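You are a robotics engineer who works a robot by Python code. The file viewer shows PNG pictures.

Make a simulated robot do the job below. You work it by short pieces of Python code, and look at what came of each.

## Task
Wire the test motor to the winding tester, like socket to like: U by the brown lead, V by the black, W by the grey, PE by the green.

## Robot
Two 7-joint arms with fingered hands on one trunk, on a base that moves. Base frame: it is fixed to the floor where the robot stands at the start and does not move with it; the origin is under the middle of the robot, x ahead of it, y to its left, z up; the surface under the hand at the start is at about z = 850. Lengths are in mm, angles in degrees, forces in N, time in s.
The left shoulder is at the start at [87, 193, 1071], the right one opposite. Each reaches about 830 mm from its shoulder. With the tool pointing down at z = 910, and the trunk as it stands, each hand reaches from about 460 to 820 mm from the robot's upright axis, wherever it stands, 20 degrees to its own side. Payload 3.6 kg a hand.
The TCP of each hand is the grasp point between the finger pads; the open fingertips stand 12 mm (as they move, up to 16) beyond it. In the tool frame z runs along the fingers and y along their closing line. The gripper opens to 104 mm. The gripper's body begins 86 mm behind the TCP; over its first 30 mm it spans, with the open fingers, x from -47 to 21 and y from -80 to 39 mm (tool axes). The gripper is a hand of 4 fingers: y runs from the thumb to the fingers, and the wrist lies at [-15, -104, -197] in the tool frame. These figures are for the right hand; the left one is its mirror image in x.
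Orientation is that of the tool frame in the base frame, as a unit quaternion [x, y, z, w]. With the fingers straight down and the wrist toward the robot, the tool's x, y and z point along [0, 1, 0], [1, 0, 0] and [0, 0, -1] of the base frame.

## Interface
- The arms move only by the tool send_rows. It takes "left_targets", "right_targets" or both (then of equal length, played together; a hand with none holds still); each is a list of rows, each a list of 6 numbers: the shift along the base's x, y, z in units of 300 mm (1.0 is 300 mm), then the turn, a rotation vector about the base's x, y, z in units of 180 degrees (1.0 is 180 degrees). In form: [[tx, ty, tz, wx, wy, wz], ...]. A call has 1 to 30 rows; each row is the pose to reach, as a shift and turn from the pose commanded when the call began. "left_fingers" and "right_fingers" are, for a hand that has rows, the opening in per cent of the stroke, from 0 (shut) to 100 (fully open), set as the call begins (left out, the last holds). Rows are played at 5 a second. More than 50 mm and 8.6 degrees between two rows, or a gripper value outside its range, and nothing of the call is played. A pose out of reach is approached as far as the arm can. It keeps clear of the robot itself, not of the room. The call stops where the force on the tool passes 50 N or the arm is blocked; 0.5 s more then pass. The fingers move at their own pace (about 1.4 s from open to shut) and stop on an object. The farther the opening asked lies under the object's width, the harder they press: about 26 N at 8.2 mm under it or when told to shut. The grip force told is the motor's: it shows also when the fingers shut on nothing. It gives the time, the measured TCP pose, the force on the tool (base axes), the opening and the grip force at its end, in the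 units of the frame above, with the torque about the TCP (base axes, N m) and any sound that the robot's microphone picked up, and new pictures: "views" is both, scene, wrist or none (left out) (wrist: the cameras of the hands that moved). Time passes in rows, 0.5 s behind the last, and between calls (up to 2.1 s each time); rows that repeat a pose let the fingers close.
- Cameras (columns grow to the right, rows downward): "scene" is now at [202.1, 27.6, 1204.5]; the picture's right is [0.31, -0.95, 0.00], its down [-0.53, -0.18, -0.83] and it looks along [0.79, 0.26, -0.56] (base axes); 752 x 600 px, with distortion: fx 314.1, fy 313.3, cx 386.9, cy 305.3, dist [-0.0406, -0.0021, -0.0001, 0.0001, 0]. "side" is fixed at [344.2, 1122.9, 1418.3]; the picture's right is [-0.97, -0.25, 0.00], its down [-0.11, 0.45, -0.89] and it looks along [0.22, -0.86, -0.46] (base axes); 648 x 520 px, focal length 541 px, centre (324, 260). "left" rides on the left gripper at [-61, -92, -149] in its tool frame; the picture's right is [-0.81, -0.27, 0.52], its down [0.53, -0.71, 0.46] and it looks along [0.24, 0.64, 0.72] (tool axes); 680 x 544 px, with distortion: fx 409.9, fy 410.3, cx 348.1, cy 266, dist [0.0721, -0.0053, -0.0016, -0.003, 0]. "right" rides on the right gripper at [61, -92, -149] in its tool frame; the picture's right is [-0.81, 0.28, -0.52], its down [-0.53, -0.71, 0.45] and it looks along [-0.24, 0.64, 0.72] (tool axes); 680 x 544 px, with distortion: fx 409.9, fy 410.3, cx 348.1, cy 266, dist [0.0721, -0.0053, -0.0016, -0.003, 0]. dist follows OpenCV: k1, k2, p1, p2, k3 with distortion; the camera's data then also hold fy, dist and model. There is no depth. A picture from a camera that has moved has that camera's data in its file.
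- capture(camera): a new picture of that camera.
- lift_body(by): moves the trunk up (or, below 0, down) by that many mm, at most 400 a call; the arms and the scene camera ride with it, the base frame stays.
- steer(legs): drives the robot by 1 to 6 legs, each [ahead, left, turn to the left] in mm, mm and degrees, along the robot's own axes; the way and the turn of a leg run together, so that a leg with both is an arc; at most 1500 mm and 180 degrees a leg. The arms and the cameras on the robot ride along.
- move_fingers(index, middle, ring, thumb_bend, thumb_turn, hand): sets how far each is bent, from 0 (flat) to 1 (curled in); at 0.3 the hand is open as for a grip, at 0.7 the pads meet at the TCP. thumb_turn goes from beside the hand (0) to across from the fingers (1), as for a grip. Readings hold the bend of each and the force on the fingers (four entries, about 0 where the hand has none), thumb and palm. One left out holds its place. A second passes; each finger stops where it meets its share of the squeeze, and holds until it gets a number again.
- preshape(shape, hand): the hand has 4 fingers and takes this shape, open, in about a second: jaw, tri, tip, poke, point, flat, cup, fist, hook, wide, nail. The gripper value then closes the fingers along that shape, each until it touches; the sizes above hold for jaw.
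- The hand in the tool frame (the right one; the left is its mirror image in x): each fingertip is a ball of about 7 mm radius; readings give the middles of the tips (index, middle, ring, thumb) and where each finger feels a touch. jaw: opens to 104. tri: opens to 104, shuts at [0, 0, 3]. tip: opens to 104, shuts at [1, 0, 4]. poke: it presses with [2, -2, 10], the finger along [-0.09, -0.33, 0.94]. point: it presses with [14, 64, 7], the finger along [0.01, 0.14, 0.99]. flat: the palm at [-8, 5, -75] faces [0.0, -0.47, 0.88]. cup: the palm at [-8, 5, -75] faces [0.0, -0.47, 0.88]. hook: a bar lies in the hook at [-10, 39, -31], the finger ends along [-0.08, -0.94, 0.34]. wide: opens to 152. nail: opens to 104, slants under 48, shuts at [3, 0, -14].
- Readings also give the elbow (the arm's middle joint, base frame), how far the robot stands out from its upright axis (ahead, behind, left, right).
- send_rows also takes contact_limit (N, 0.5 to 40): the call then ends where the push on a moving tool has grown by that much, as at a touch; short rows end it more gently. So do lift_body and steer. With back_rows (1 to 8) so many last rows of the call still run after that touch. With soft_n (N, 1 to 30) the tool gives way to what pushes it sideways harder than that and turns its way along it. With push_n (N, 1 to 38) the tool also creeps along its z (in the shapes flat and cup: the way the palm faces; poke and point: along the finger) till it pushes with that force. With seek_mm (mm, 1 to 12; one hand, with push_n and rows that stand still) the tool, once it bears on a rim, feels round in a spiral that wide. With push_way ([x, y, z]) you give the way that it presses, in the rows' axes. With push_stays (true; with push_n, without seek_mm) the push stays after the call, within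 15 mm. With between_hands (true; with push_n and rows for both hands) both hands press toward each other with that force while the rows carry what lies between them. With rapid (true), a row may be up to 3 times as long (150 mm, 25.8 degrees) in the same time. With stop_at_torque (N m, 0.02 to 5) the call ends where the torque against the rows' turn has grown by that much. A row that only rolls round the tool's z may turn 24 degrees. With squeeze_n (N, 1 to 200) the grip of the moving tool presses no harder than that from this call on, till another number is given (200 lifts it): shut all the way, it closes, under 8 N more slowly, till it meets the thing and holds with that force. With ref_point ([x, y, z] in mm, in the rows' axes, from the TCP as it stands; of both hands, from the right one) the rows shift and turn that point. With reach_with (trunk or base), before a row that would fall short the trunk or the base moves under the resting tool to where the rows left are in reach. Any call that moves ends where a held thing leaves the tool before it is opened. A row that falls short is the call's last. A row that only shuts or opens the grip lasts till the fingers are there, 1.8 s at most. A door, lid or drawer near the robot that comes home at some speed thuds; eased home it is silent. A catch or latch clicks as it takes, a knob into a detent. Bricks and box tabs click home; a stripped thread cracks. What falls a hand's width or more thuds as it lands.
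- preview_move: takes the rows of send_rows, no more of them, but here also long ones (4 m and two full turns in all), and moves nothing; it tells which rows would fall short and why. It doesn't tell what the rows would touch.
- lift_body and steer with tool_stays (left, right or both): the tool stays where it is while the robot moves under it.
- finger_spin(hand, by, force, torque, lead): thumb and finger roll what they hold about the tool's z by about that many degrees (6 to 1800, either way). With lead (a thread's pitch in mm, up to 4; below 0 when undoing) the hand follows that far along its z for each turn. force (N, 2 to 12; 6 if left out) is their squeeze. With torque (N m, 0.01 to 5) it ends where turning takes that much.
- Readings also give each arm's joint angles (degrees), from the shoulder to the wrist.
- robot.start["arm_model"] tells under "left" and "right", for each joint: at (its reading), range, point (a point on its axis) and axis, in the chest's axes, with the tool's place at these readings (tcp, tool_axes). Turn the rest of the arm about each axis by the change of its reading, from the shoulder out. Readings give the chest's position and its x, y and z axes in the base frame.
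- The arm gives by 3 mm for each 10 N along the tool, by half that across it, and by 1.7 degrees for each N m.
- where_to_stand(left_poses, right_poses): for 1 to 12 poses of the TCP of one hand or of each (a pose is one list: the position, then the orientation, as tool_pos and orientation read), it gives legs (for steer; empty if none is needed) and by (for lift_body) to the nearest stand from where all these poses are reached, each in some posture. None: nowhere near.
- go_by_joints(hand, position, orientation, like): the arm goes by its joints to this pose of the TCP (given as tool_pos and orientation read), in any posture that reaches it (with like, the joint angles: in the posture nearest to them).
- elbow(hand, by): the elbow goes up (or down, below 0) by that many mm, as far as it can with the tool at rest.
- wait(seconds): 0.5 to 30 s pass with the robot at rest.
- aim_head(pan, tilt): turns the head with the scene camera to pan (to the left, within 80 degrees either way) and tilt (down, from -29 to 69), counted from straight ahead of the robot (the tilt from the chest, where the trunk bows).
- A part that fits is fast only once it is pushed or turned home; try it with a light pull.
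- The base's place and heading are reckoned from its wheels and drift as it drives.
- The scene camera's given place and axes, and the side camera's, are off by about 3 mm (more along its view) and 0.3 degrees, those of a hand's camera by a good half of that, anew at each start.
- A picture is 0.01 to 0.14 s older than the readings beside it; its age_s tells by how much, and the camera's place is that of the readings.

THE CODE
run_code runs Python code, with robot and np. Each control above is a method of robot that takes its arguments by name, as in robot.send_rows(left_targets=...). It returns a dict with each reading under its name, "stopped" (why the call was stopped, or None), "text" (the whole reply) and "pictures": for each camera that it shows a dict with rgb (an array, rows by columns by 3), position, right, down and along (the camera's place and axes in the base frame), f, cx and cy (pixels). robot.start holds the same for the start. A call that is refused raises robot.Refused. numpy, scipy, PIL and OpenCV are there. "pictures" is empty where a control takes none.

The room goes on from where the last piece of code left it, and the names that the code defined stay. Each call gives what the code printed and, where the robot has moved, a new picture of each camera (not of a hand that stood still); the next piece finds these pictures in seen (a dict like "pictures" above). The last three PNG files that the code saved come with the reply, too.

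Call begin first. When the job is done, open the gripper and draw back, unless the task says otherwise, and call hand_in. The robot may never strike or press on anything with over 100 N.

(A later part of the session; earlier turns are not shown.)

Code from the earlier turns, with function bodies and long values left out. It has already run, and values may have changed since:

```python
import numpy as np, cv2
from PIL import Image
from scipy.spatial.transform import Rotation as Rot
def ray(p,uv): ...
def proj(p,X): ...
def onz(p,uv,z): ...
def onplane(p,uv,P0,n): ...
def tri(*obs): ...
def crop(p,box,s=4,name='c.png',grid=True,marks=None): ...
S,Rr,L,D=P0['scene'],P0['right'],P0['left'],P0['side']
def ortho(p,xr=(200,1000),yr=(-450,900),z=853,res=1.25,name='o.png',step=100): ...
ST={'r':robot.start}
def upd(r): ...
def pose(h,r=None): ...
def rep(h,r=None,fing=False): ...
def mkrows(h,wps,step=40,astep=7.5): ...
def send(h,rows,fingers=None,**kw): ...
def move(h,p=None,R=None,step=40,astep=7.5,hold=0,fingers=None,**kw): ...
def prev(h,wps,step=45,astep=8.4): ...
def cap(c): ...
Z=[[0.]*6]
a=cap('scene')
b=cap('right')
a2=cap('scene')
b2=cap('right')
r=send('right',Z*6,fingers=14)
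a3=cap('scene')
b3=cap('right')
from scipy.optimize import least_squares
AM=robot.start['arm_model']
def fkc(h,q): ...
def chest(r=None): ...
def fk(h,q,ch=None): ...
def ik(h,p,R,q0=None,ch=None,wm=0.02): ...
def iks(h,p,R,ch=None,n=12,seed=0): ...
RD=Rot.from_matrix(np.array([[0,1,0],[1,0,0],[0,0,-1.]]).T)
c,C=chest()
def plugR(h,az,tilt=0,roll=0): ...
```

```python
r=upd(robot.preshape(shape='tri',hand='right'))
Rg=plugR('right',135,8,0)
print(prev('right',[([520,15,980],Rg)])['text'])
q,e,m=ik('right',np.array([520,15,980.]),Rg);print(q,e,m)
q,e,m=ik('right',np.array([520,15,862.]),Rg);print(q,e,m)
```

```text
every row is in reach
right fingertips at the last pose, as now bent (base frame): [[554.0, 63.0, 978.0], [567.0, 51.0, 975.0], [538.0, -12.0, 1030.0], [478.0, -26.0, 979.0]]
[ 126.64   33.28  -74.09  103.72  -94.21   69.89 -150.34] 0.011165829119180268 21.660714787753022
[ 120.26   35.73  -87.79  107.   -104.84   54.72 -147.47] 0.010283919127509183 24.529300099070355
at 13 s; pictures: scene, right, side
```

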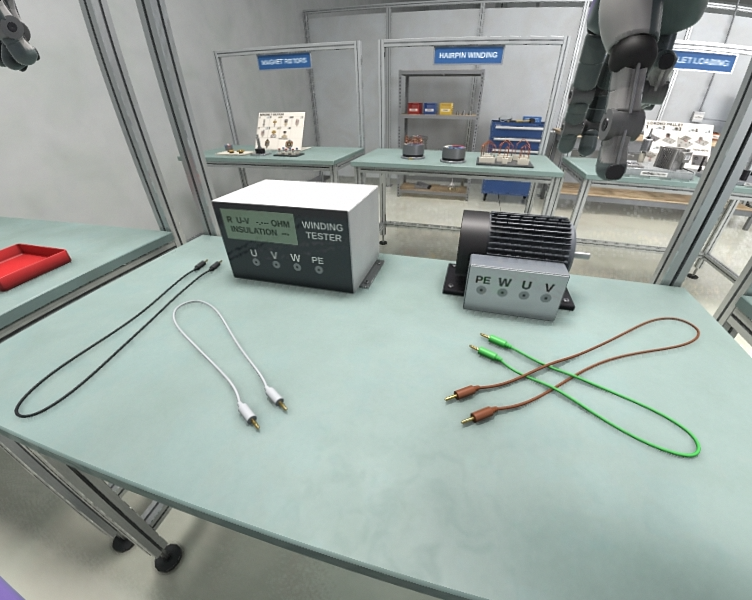

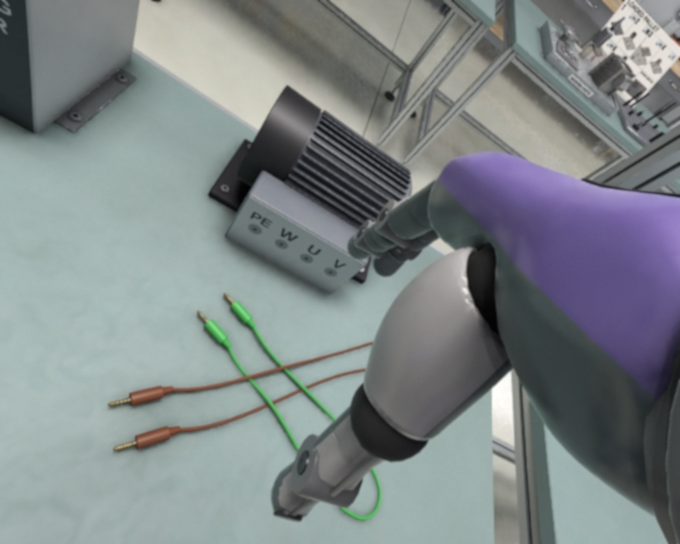

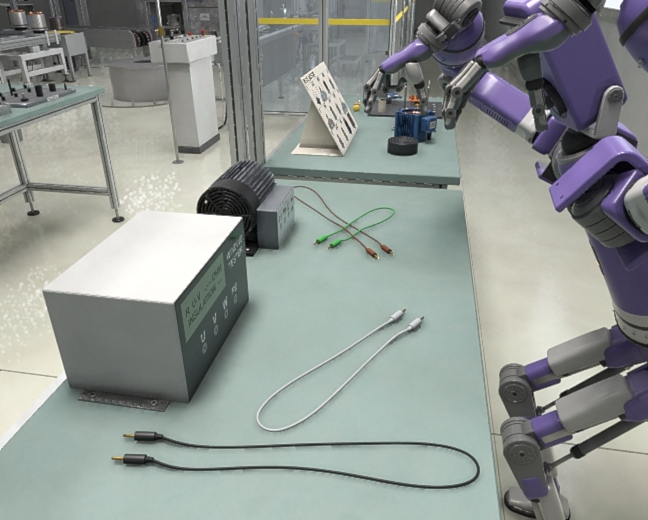

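```python
PIC={}
def snap(name,cam):
    r=upd(robot.capture(camera=cam)) if False else robot.capture(camera=cam)
    p=dict(r['pictures'][cam]);p['cam']=cam
    if cam in('left','right'):
        p['tp'],p['tR']=pose(cam)
    PIC[name]=p;return p
print(robot.capture(camera='right').keys())
snap('r0','right')
move('right',[560,-20,1030],plugR('right',90,0,0),fingers=40,hold=2);rep('right');snap('r1','right')
move('right',[520,15,960],Rg,hold=2);rep('right',fing=True);snap('r2','right')
Image.fromarray(PIC['r1']['rgb']).save('a.png')
for k in('r0','r1','r2'):
    p=PIC[k];print(p['tR'].inv().apply(p['position']-p['tp']),p['tR'].inv().apply([p['right'],p['down'],p['along']]).round(4).tolist())
```

```text
dict_keys(['stopped', 'text', 'taken', 'pictures'])
right t 16.6 stop None pos [ 561.4  -18.2 1030.6] F [0.8, -0.5, -0.4] T [0.0, 0.0, 0.02] w 39.8 g 0.0 q [137.0, 25.0, -77.0, 100.0, -111.0, 95.0, -109.0]
right t 18.6 stop None pos [518.6  15.1 958.6] F [0.3, 0.5, -0.3] T [0.02, -0.01, 0.03] w 40.6 g 0.0 q [121.0, 33.0, -72.0, 105.0, -98.0, 71.0, -150.0]
   tips [[9.7, 27.5, 3.2], [-8.7, 27.4, 4.8], [-25.3, -7.2, -54.8], [0.2, -29.2, 3.1]] ff [0.1, 0.1, 0.1, 0.1, 0.0, 0.0] bend [0.53, 0.54, 0.95, 0.55, 1.0]
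[  63.3   -89.88 -149.15] [[-0.8097, 0.2761, -0.5178], [-0.5335, -0.7137, 0.4539], [-0.2443, 0.6438, 0.7252]]
[  61.7   -91.38 -150.26] [[-0.8115, 0.2771, -0.5146], [-0.5317, -0.7152, 0.4536], [-0.2423, 0.6417, 0.7276]]
[  60.57  -91.21 -149.2 ] [[-0.8112, 0.2719, -0.5177], [-0.5314, -0.7124, 0.4583], [-0.2442, 0.6469, 0.7224]]
at 19 s; pictures: scene, right, side, a.png
```

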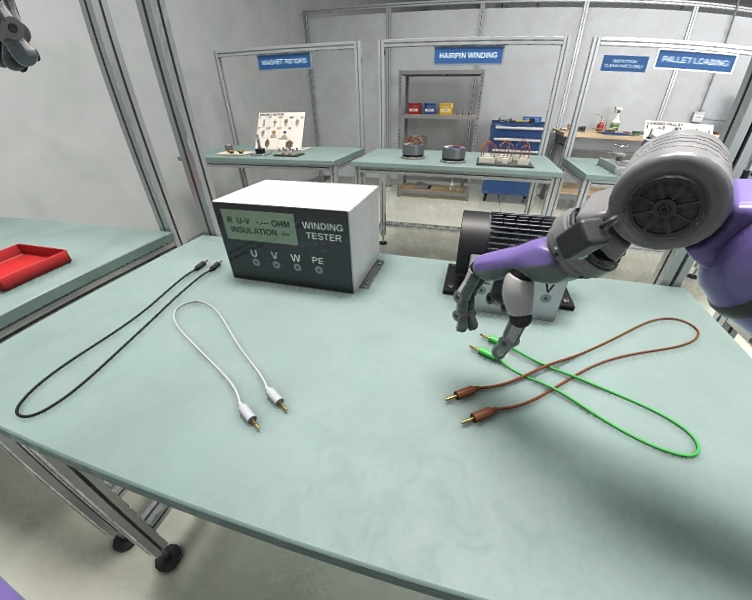

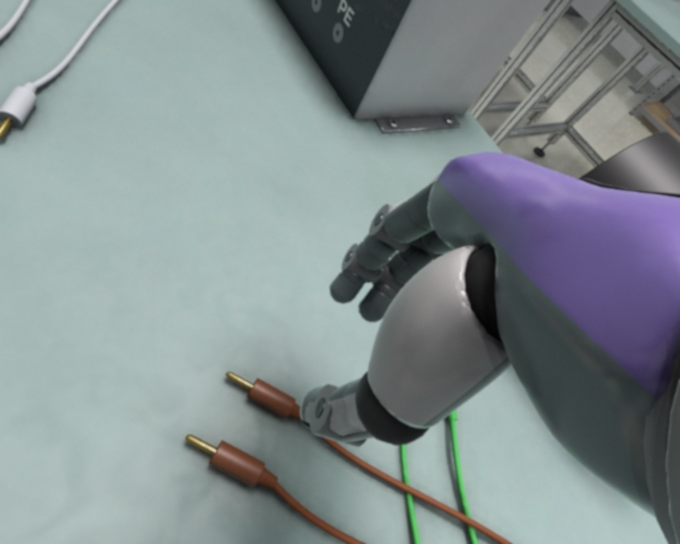

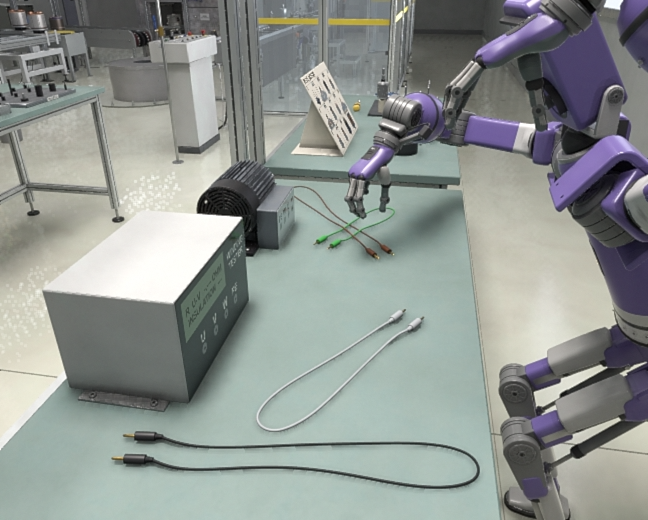

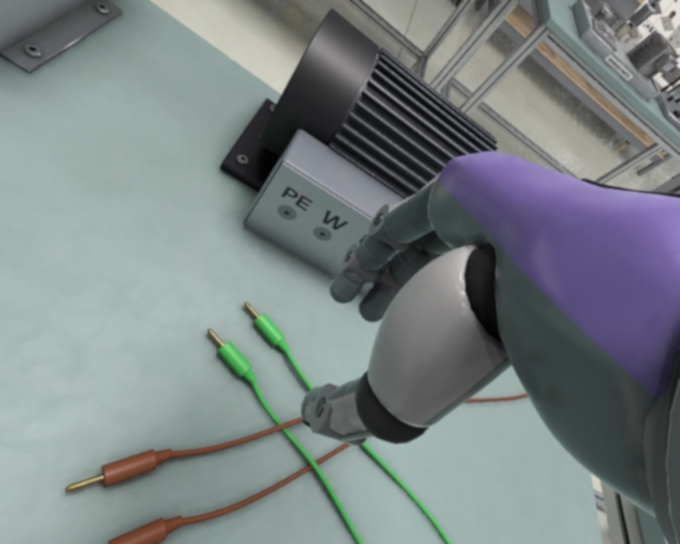

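```python
for i in range(2):
    r=upd(robot.wait(seconds=0.6));rep('right');print(r['right_orientation'])
    p=snap('r2b','right');print(p['position'],p['tR'].inv().apply(p['position']-p['tp']),p['tR'].inv().apply([p['right'],p['down'],p['along']]).round(4).tolist())
print(PIC['r2']['position'],seen['right']['position'])
print(robot.capture(camera='right')['text'],robot.capture(camera='right')['taken'])
crop(PIC['r2b'],(175,355,335,510),6,'a.png');crop(PIC['r1'],(55,430,205,544),6,'b.png');
```

```text
right t 19.2 stop None pos [518.8  14.9 958.7] F [-0.6, 0.2, 0.3] T [0.03, 0.0, 0.01] w 40.6 g 0.2 q [121.0, 33.0, -72.0, 105.0, -98.0, 71.0, -150.0]
[0.382, 0.921, 0.025, -0.067]
[ 427.7  -21.3 1115.5] [  60.67  -90.84 -149.21] [[-0.8105, 0.2734, -0.5178], [-0.5322, -0.713, 0.4565], [-0.2443, 0.6457, 0.7234]]
right t 19.8 stop None pos [518.9  14.9 958.7] F [-0.1, 0.5, 0.7] T [-0.02, 0.02, 0.02] w 40.6 g 0.1 q [121.0, 33.0, -72.0, 105.0, -98.0, 71.0, -150.0]
[0.382, 0.921, 0.025, -0.067]
[ 427.7  -21.3 1115.6] [  60.75  -90.91 -149.3 ] [[-0.8105, 0.2732, -0.5179], [-0.5321, -0.713, 0.4565], [-0.2445, 0.6456, 0.7234]]
[ 427.5  -21.4 1115.5] [ 427.5  -21.4 1115.5]
taken
at 20 s; pictures: scene, side, a.png, b.png
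```

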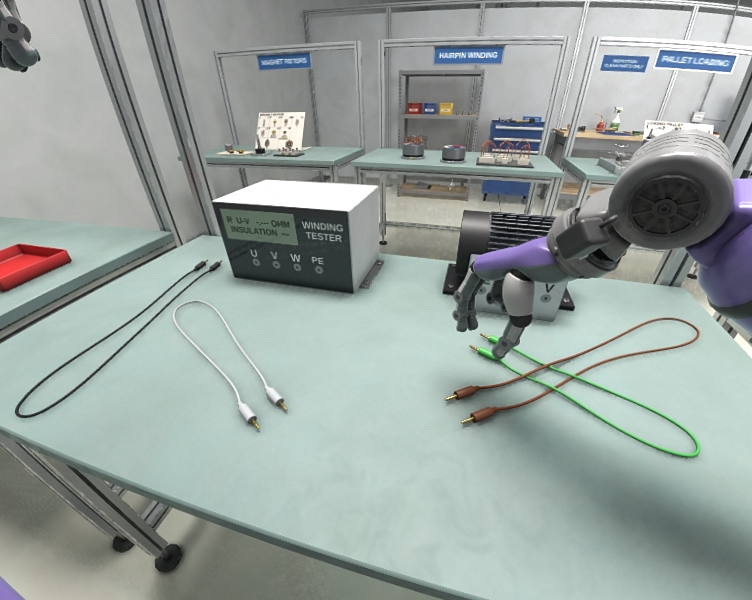

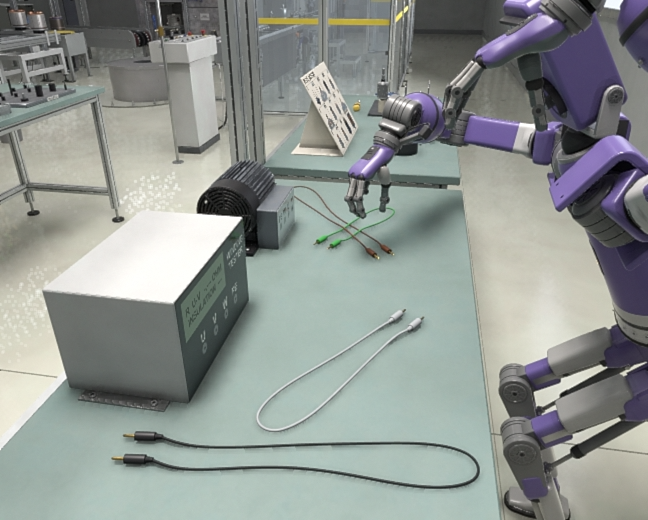

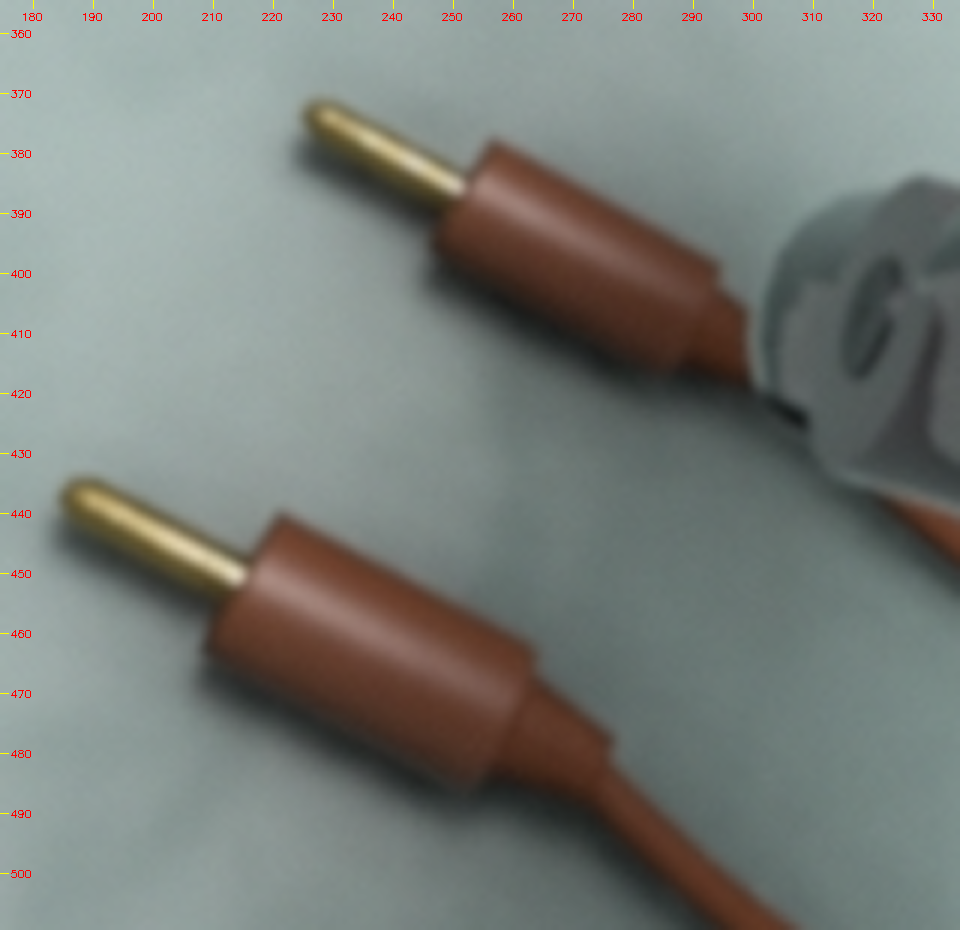

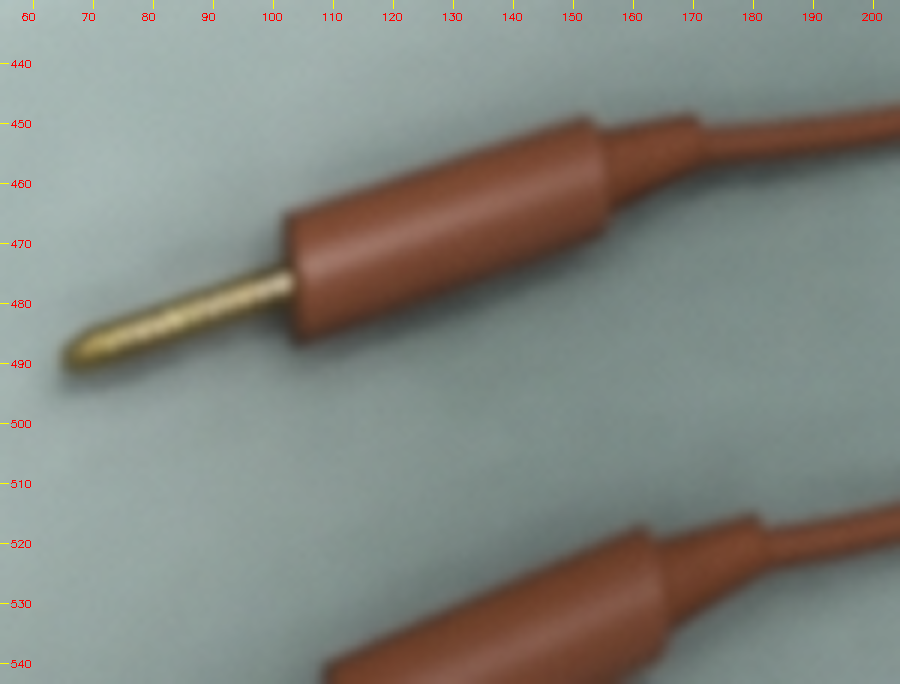

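```python
a,b,c2=PIC['r0'],PIC['r1'],PIC['r2b']
print('tip1',tri((a,(108.5,404.5)),(b,(65,489.5)),(c2,(225.5,373))),tri((b,(65,489.5)),(c2,(225.5,373))))
print('front1',tri((a,(130.5,399)),(b,(103.5,476.3)),(c2,(252,386.5))),tri((b,(103.5,476.3)),(c2,(252,386.5))))
print('tail1',tri((a,(172.5,389)),(b,(171,453.5))))
print('g1',tri((a,(224,293)),(b,(246,303))),'g2',tri((a,(198,311.5)),(b,(209,330))))
print('PE',tri((a,(254.7,228.7)),(b,(287,212))),'W',tri((a,(281,243.3)),(b,(322.5,233))))
for z in (857,):
    for n,p,uv in [('tip',c2,(225.5,373)),('front',c2,(252,386.5)),('fa',c2,(257,377.5)),('fb',c2,(246.5,395.5)),('ra',c2,(295,398.5)),('rb',c2,(285.5,417)),
                   ('tip2',c2,(184.5,436)),('front2',c2,(215,451)),('fa',c2,(221.5,439.5)),('fb',c2,(208.5,462.5)),('ra',c2,(264.5,463.5)),('rb',c2,(252.5,486.5)),('tail',c2,(275,483))]:
        print(n,onz(p,uv,z))
crop(b,(230,170,380,330),6,'a.png');
```

```text
tip1 (array([493.14,  45.77, 865.1 ]), array([0.57, 1.56, 1.06])) (array([493.03,  45.98, 864.07]), array([1.29, 1.29]))
front1 (array([504.62,  32.38, 866.31]), array([0.33, 1.39, 1.15])) (array([504.5 ,  32.39, 866.04]), array([1.27, 1.27]))
tail1 (array([526.52,   5.52, 872.77]), array([0.78, 0.78]))
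g1 (array([647.36,  12.65, 871.68]), array([0.89, 0.89])) g2 (array([610.71,  26.32, 872.46]), array([0.88, 0.88]))
PE (array([738.33,  23.54, 894.24]), array([0.23, 0.23])) W (array([738.06, -14.49, 898.04]), array([0.59, 0.59]))
tip [495.94  47.09 857.  ]
front [508.33  33.53 857.  ]
fa [513.16  37.79 857.  ]
fb [503.38  29.52 857.  ]
ra [531.41  16.72 857.  ]
rb [521.38   8.58 857.  ]
tip2 [465.19  21.01 857.  ]
front2 [477.62   7.16 857.  ]
fa [482.51  11.43 857.  ]
fb [472.93   3.06 857.  ]
ra [500.55 -10.22 857.  ]
rb [490.66 -18.05 857.  ]
tail [502.62 -21.9  857.  ]
at 20 s; pictures: a.png
```

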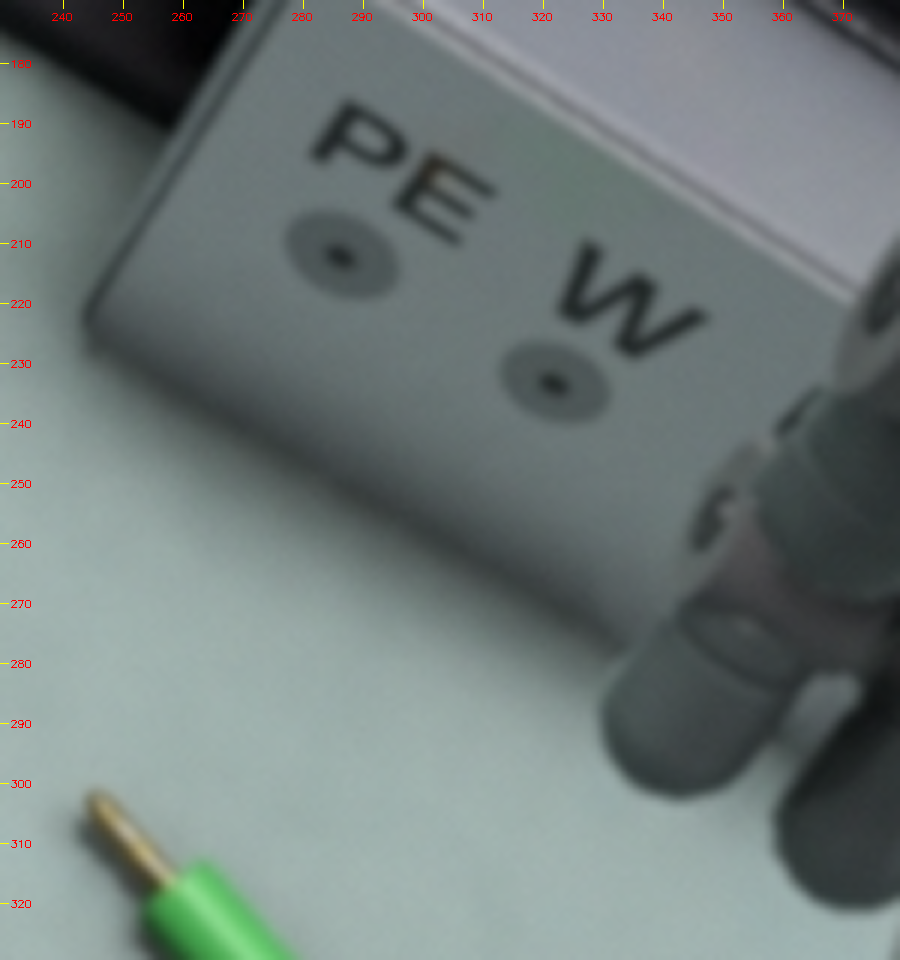

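```python
r=upd(robot.preshape(shape='tip',hand='right'))
TILT=25
def goto(h,p,R,tol=0.5,n=2,**kw):
    p=np.array(p,float)
    r=move(h,p,R,hold=1,**kw)
    for i in range(n):
        if r['stopped']:break
        pp,RR=pose(h)
        if np.linalg.norm(pp-p)<tol and np.degrees((RR*R.inv()).magnitude())<0.3:break
        r=move(h,p,R,hold=1)
    return r
Rg=plugR('right',132.5,TILT,0)
goto('right',[517.5,23.5,895],Rg,fingers=28);rep('right',fing=True)
p=snap('r3','right');print(p['tR'].inv().apply(p['position']-p['tp']))
def t2w(h,v,r=None):
    p,R=pose(h,r);return p+R.apply(v)
def w2t(h,v,r=None):
    p,R=pose(h,r);return R.inv().apply(np.array(v)-p)
m=proj(p,t2w('right',ST['r']['right_fingertips']));print(m)
crop(p,(220,250,420,450),5,'a.png',marks=m);
```

```text
right t 23.5 stop None pos [518.8  24.9 896. ] F [1.3, -0.5, -0.4] T [0.02, -0.03, 0.02] w 27.9 g 0.0 q [110.0, 36.0, -71.0, 101.0, -91.0, 59.0, -154.0]
   tips [[0.2, 21.1, 5.0], [-9.1, -4.2, -47.1], [-25.3, -7.2, -54.8], [0.2, -22.7, 2.7]] ff [0.0, 0.0, 0.0, 0.1, 0.0, 0.0] bend [0.58, 0.93, 0.95, 0.59, 1.0]
[  60.43  -91.3  -148.83]
[[348.94 311.8 ]
 [426.09 325.94]
 [475.27 348.67]
 [322.3  394.04]]
at 24 s; pictures: scene, right, side, a.png
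```

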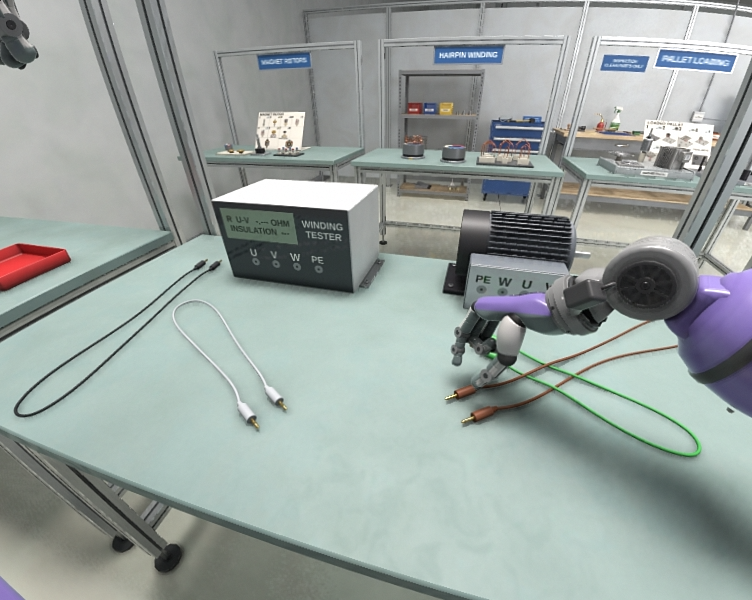

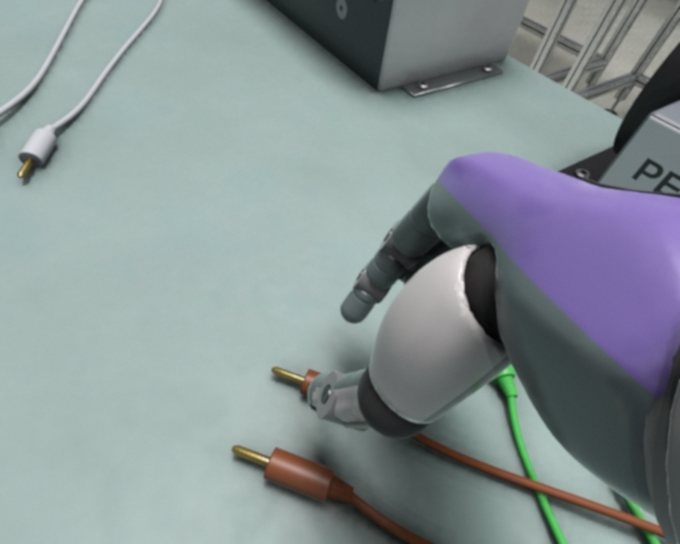

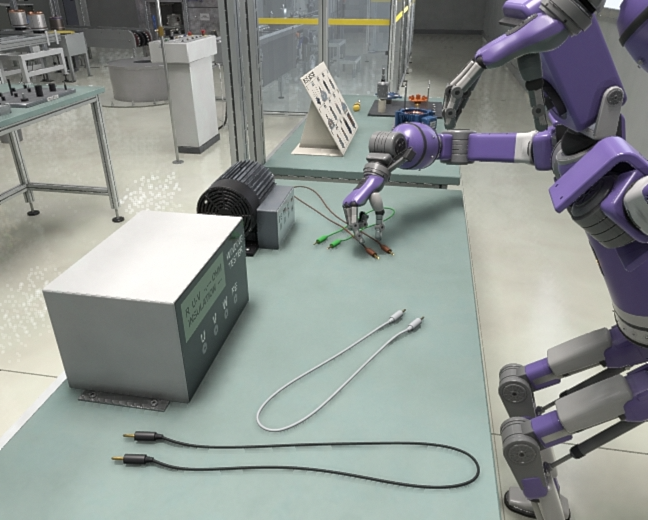

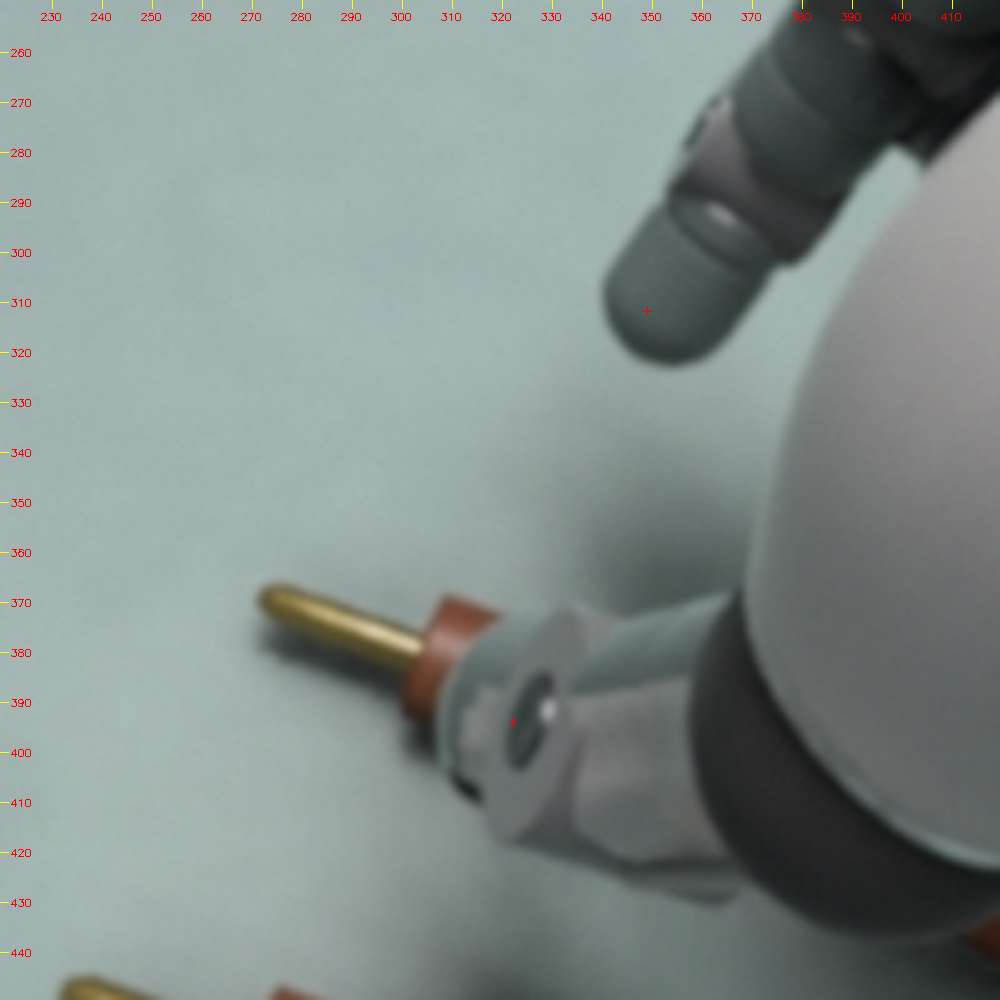

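```python
def step(h,d,n=2,**kw):
    row=[float(v)/300 for v in d]+[0,0,0];return send(h,[row]*n,**kw)
p0=pose('right')[0];cum=np.zeros(3)
def pin(p,box):
    x0,y0,x1,y1=box;im=p['rgb'][y0:y1,x0:x1].astype(float);w=np.clip(im[...,0]-im[...,2]-10,0,None)*(im[...,1]>0.75*im[...,0])
    yy,xx=np.mgrid[y0:y1,x0:x1];return np.array([(w*xx).sum(),(w*yy).sum()])/w.sum()
for d in [(0,0,0),(0,0,0),(1,0,0),(1,0,0),(-1,0,0),(-1,0,0),(0,1,0),(0,1,0),(0,-1,0),(0,-1,0),(0,0,1),(0,0,1),(0,0,-1),(0,0,-1)]:
    step('right',d);cum+=d;p=snap('tmp','right');u=pin(p,(220,430,275,475))
    print(cum,pose('right')[0]-p0,p['position']-PIC['r3']['position'],onz(p,u,857))
```

```text
[0. 0. 0.] [0.2 0.  0.2] [0.1 0.1 0.2] [470.7   13.04 857.  ]
[0. 0. 0.] [0.1 0.  0.1] [0.1 0.1 0.2] [470.76  12.97 857.  ]
[1. 0. 0.] [ 0.6 -1.1  0.8] [ 2.6 -0.7  1.5] [472.66  12.46 857.  ]
[2. 0. 0.] [ 2.9 -0.5 -0.1] [ 1.8 -0.4  0.9] [471.09  12.28 857.  ]
[1. 0. 0.] [2.1 0.1 1.1] [3.2 0.5 0.5] [472.99  13.63 857.  ]
[0. 0. 0.] [2.  0.1 0.9] [3.2 0.4 0.4] [473.01  13.58 857.  ]
[0. 1. 0.] [ 0.2 -0.1  0.3] [0.2 0.8 0.3] [470.53  12.88 857.  ]
[0. 2. 0.] [ 0.2  1.4 -0.5] [0.6 3.  0. ] [471.18  14.09 857.  ]
[0. 1. 0.] [ 1.2  0.5 -0.3] [0.  1.8 0.1] [470.55  13.56 857.  ]
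[0. 0. 0.] [-0.5 -0.1  1.6] [ 0.6 -0.6  1.2] [470.98  12.63 857.  ]
[0. 0. 1.] [ 0.7 -0.3  1.5] [0.7 0.3 1.5] [471.26  13.23 857.  ]
[0. 0. 2.] [ 0.4 -0.3  2.6] [1.5 0.6 2.8] [471.85  13.5  857.  ]
[0. 0. 1.] [ 1.  -0.3  1.6] [1.2 0.1 1.4] [471.68  12.67 857.  ]
[0. 0. 0.] [ 0.8 -0.3  0.6] [2.2 0.8 1.7] [472.46  13.8  857.  ]
at 31 s; pictures: scene, side
```

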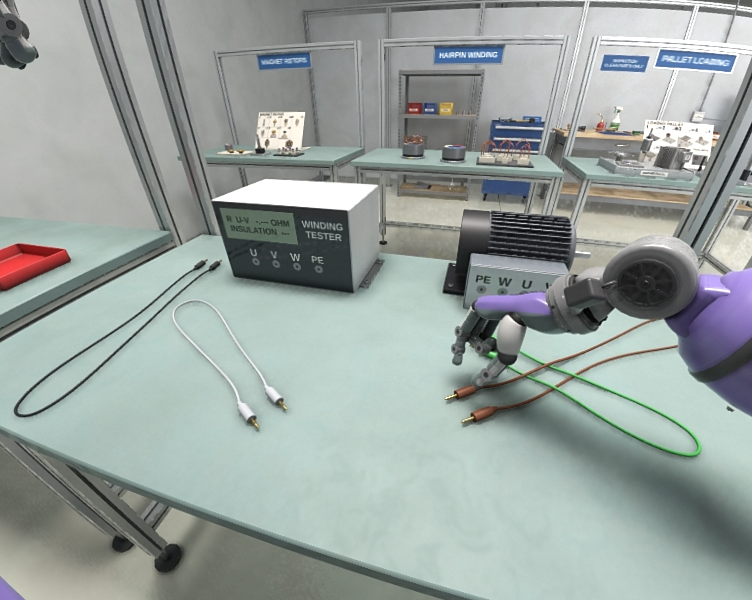

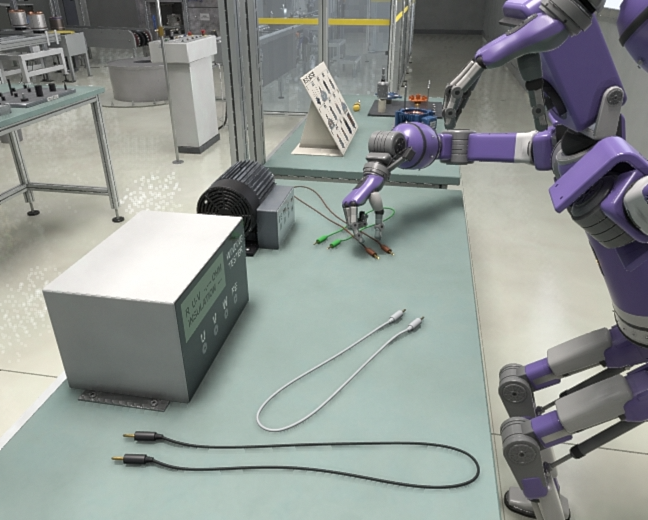

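```python
ref=dict(PIC['r3']);cum=np.zeros(3);log=[]
for d in [(0,0,0),(1,0,0),(1,0,0),(-1,0,0),(-1,0,0),(0,1,0),(0,1,0),(0,-1,0),(0,-1,0),(5,0,0),(-5,0,0),(0,0,5),(0,0,-5)]:
    step('right',d);cum+=d;upd(robot.wait(seconds=0.5));p=snap('tmp','right');u=pin(p,(215,425,280,480))
    q=dict(ref);q['position']=ref['position']+cum
    print(ST['r']['clock'],cum,pose('right')[0]-p0-cum,p['position']-ref['position']-cum,onz(q,u,857))
    log.append((pose('right')[0]-cum,pose('right')[1],p['position']-cum,np.array([p['right'],p['down'],p['along']])))
tp=np.mean([l[0] for l in log],0);tR=Rot.from_quat([l[1].as_quat() for l in log]).mean();cp=np.mean([l[2] for l in log],0);cA=np.mean([l[3] for l in log],0)
print(tp,np.degrees((tR*Rg.inv()).as_rotvec()),tR.inv().apply(cp-tp),tR.inv().apply(cA).round(4).tolist())
print(np.degrees([(l[1]*tR.inv()).as_rotvec() for l in log]).std(0),np.std([l[3] for l in log],0).round(4).tolist())
```

```text
31.6 [0. 0. 0.] [ 0.8 -0.3  0.7] [2.1 0.8 1.8] [470.6   12.52 857.  ]
32.6 [1. 0. 0.] [-0.2 -0.3  0.7] [1.1 0.8 1.8] [471.71  12.41 857.  ]
33.7 [2. 0. 0.] [0.4 0.3 0.2] [0.6 0.5 1.6] [471.57  11.75 857.  ]
34.6 [1. 0. 0.] [ 0.7 -0.9 -0.8] [ 1.  -0.1 -0.7] [471.4   12.56 857.  ]
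35.6 [0. 0. 0.] [ 0.5  0.8 -0.9] [0.7 2.5 0.2] [470.53  11.69 857.  ]
36.6 [0. 1. 0.] [ 0.5 -0.2 -1. ] [0.7 1.4 0.1] [470.58  12.73 857.  ]
37.7 [0. 2. 0.] [-0.5  0.3 -0.3] [0.4 0.5 1.4] [470.57  12.66 857.  ]
38.6 [0. 1. 0.] [-0.5  1.3 -0.4] [0.4 1.4 1.3] [470.65  11.68 857.  ]
39.6 [0. 0. 0.] [-0.4 -1.7 -0.3] [-0.3  0.1 -0.3] [471.18  12.74 857.  ]
40.7 [5. 0. 0.] [-1.8  0.1 -0.1] [ 0.   1.  -1.2] [472.63  11.3  857.  ]
41.7 [0. 0. 0.] [0.5 0.2 0.5] [0.5 2.1 1.6] [470.96  12.03 857.  ]
42.7 [0. 0. 5.] [ 0.2 -0.8 -0.4] [ 0.   2.1 -0.6] [470.95  11.99 857.  ]
43.8 [0. 0. 0.] [ 0.6  0.5 -0.6] [ 1.6 -0.3  0.4] [470.73  12.76 857.  ]
[518.86  24.85 895.79] [ 0.25 -0.13  0.38] [  61.08  -89.76 -149.62] [[-0.8101, 0.2759, -0.5173], [-0.5328, -0.7146, 0.4533], [-0.2446, 0.6429, 0.7258]]
[0.04 0.04 0.05] [[0.0002, 0.0003, 0.0007], [0.0007, 0.0004, 0.0005], [0.0005, 0.0005, 0.0005]]
at 44 s; pictures: scene, side
```

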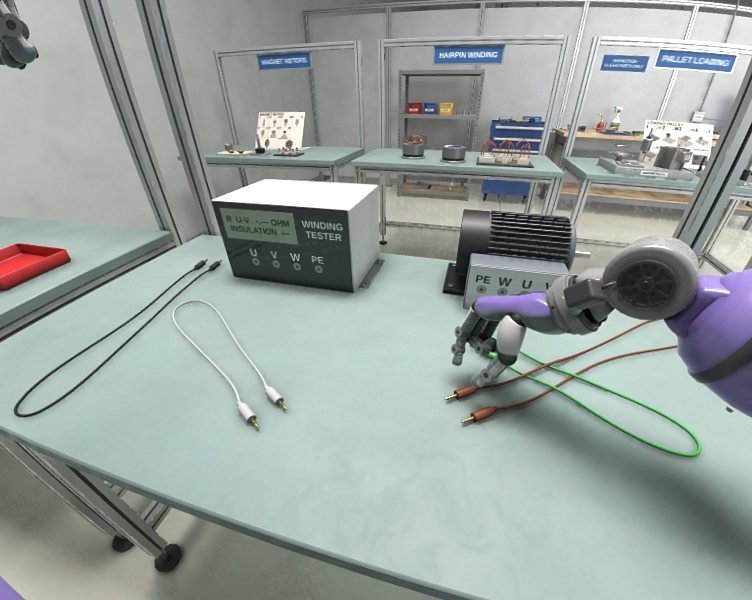

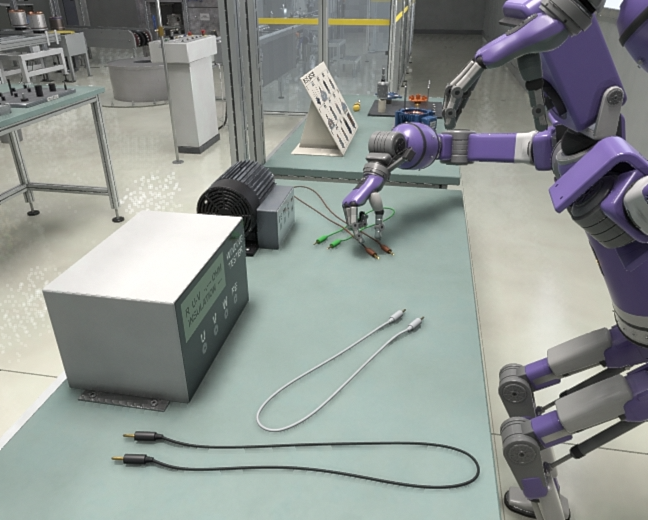

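```python
CAMG={'right':np.array([61.3,-90.3,-149.5])}
CAMT={'right':np.array([62.3,-92.5,-147.3])}
CAMA={'right':np.array([[-0.8101,0.2759,-0.5173],[-0.5328,-0.7146,0.4533],[-0.2446,0.6429,0.7258]])}
def look(h,name='tmp',w=0.5):
    if w: upd(robot.wait(seconds=w))
    p=snap(name,h);R=p['tR']
    if h in CAMT:
        tp=0.5*(p['tp']+p['position']-R.apply(CAMG[h]));p['tp']=tp;p['rawpos']=p['position']
        p['position']=tp+R.apply(CAMT[h]);p['right'],p['down'],p['along']=R.apply(CAMA[h])
    p['tips']=np.array(ST['r'][h+'_fingertips'])
    return p
p=look('right','r4');print(proj(p,p['tp']+p['tR'].apply(p['tips'])))
print(p['tp'],onz(p,(271.5,369),856),onz(p,(304.5,381),856))
def touch(h,d,dist,lim=3,st=2.0,**kw):
    d=np.array(d,float);d/=np.linalg.norm(d);n=min(30,int(np.ceil(dist/st)))
    rows=[[float(v) for v in d*dist*i/n/300]+[0,0,0] for i in range(1,n+1)]
    return send(h,rows,contact_limit=lim,**kw)
crop(p,(220,250,420,450),5,'a.png');
```

```text
[[354.   309.25]
 [432.97 322.97]
 [482.28 345.62]
 [328.38 391.05]]
[519.73  24.69 895.62] [492.82  46.5  856.  ] [504.72  32.86 856.  ]
at 44 s; pictures: scene, side, a.png
```

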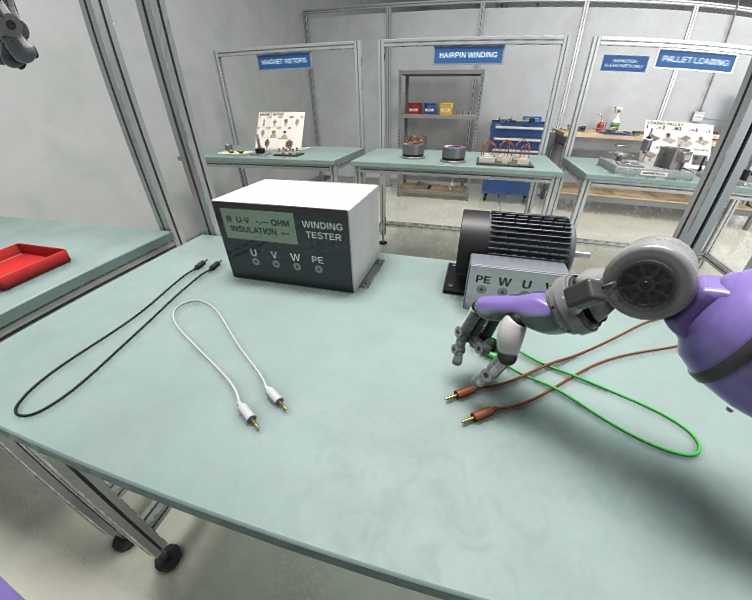

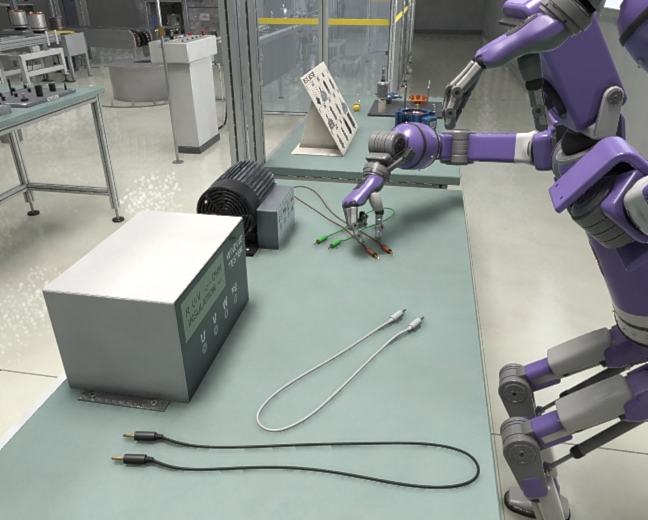

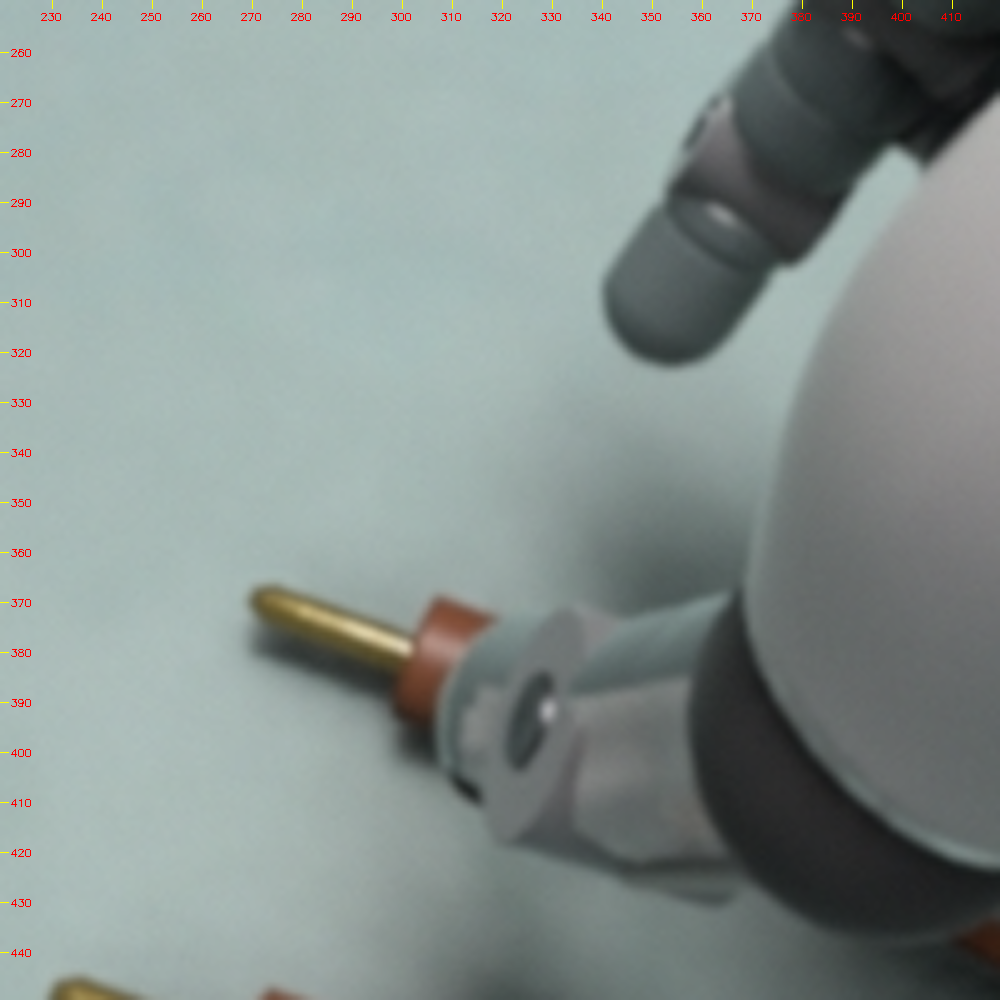

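```python
PC=np.array([0,-1,3.5])
def u(az):return np.array([np.cos(np.radians(az)),np.sin(np.radians(az)),0])
f=onz(p,(302.3,381),856);print(f)
g=f-15*u(132)-Rg.apply(PC)
step('right',[g[0]-p['tp'][0],g[1]-p['tp'][1],-18],3)
r=touch('right',[0,0,-1],30,lim=3,st=1.5);rep('right',fing=True);print(r['text'][:300])
p=look('right','r5');print(p['tp'],p['tp']+p['tR'].apply(p['tips']));rep('right',fing=True)
crop(p,(240,260,420,440),5,'a.png');
```

```text
[503.74  33.38 856.  ]
right t 48.0 stop stopped in row 13 (right hand): the force on the tool changed by as much as was asked; the commanded pose now lies on the row's line, as far along as the tool got pos [513.6  20.8 862.8] F [0.4, 0.7, 0.7] T [-0.02, 0.0, 0.0] w 28.7 g 0.0 q [106.0, 37.0, -72.0, 102.0, -94.0, 56.0, -155.0]
   tips [[0.2, 21.1, 5.0], [-9.1, -4.2, -47.1], [-25.3, -7.2, -54.8], [0.2, -22.7, 2.7]] ff [0.0, 0.0, 0.1, 0.1, 0.4, 0.1] bend [0.58, 0.93, 0.95, 0.58, 1.0]
clock: 48.0
left_tool_pos: [300.0, 347.7, 1241.7]
left_orientation: [0.707, 0.707, 0.0, 0.0]
left_ft_force: [0.4, 0.8, 0.2]
left_ft_torque: [-0.03, 0.01, 0.01]
left_width: 103.6
left_gripper_force: 0.1
left_shape: jaw
left_bend: [0.3, 0.3, 0.3, 0.3, 0.97]
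left_finger forces: [0.1, 0.1, 0.1, 0.0, 0.0
[514.2   20.61 862.49] [[528.12  36.65 858.11]
 [530.2   -2.98 901.31]
 [540.21 -18.16 901.42]
 [496.67   6.14 860.06]]
right t 48.5 stop None pos [513.7  20.7 862.8] F [-0.8, 0.0, 1.0] T [-0.01, 0.03, 0.0] w 28.7 g 0.2 q [106.0, 37.0, -72.0, 102.0, -94.0, 56.0, -155.0]
   tips [[0.2, 21.1, 5.0], [-9.1, -4.2, -47.1], [-25.3, -7.2, -54.8], [0.2, -22.7, 2.7]] ff [0.0, 0.0, 0.1, 0.0, 0.5, 0.1] bend [0.58, 0.93, 0.95, 0.58, 1.0]
at 49 s; pictures: scene, right, side, a.png
```

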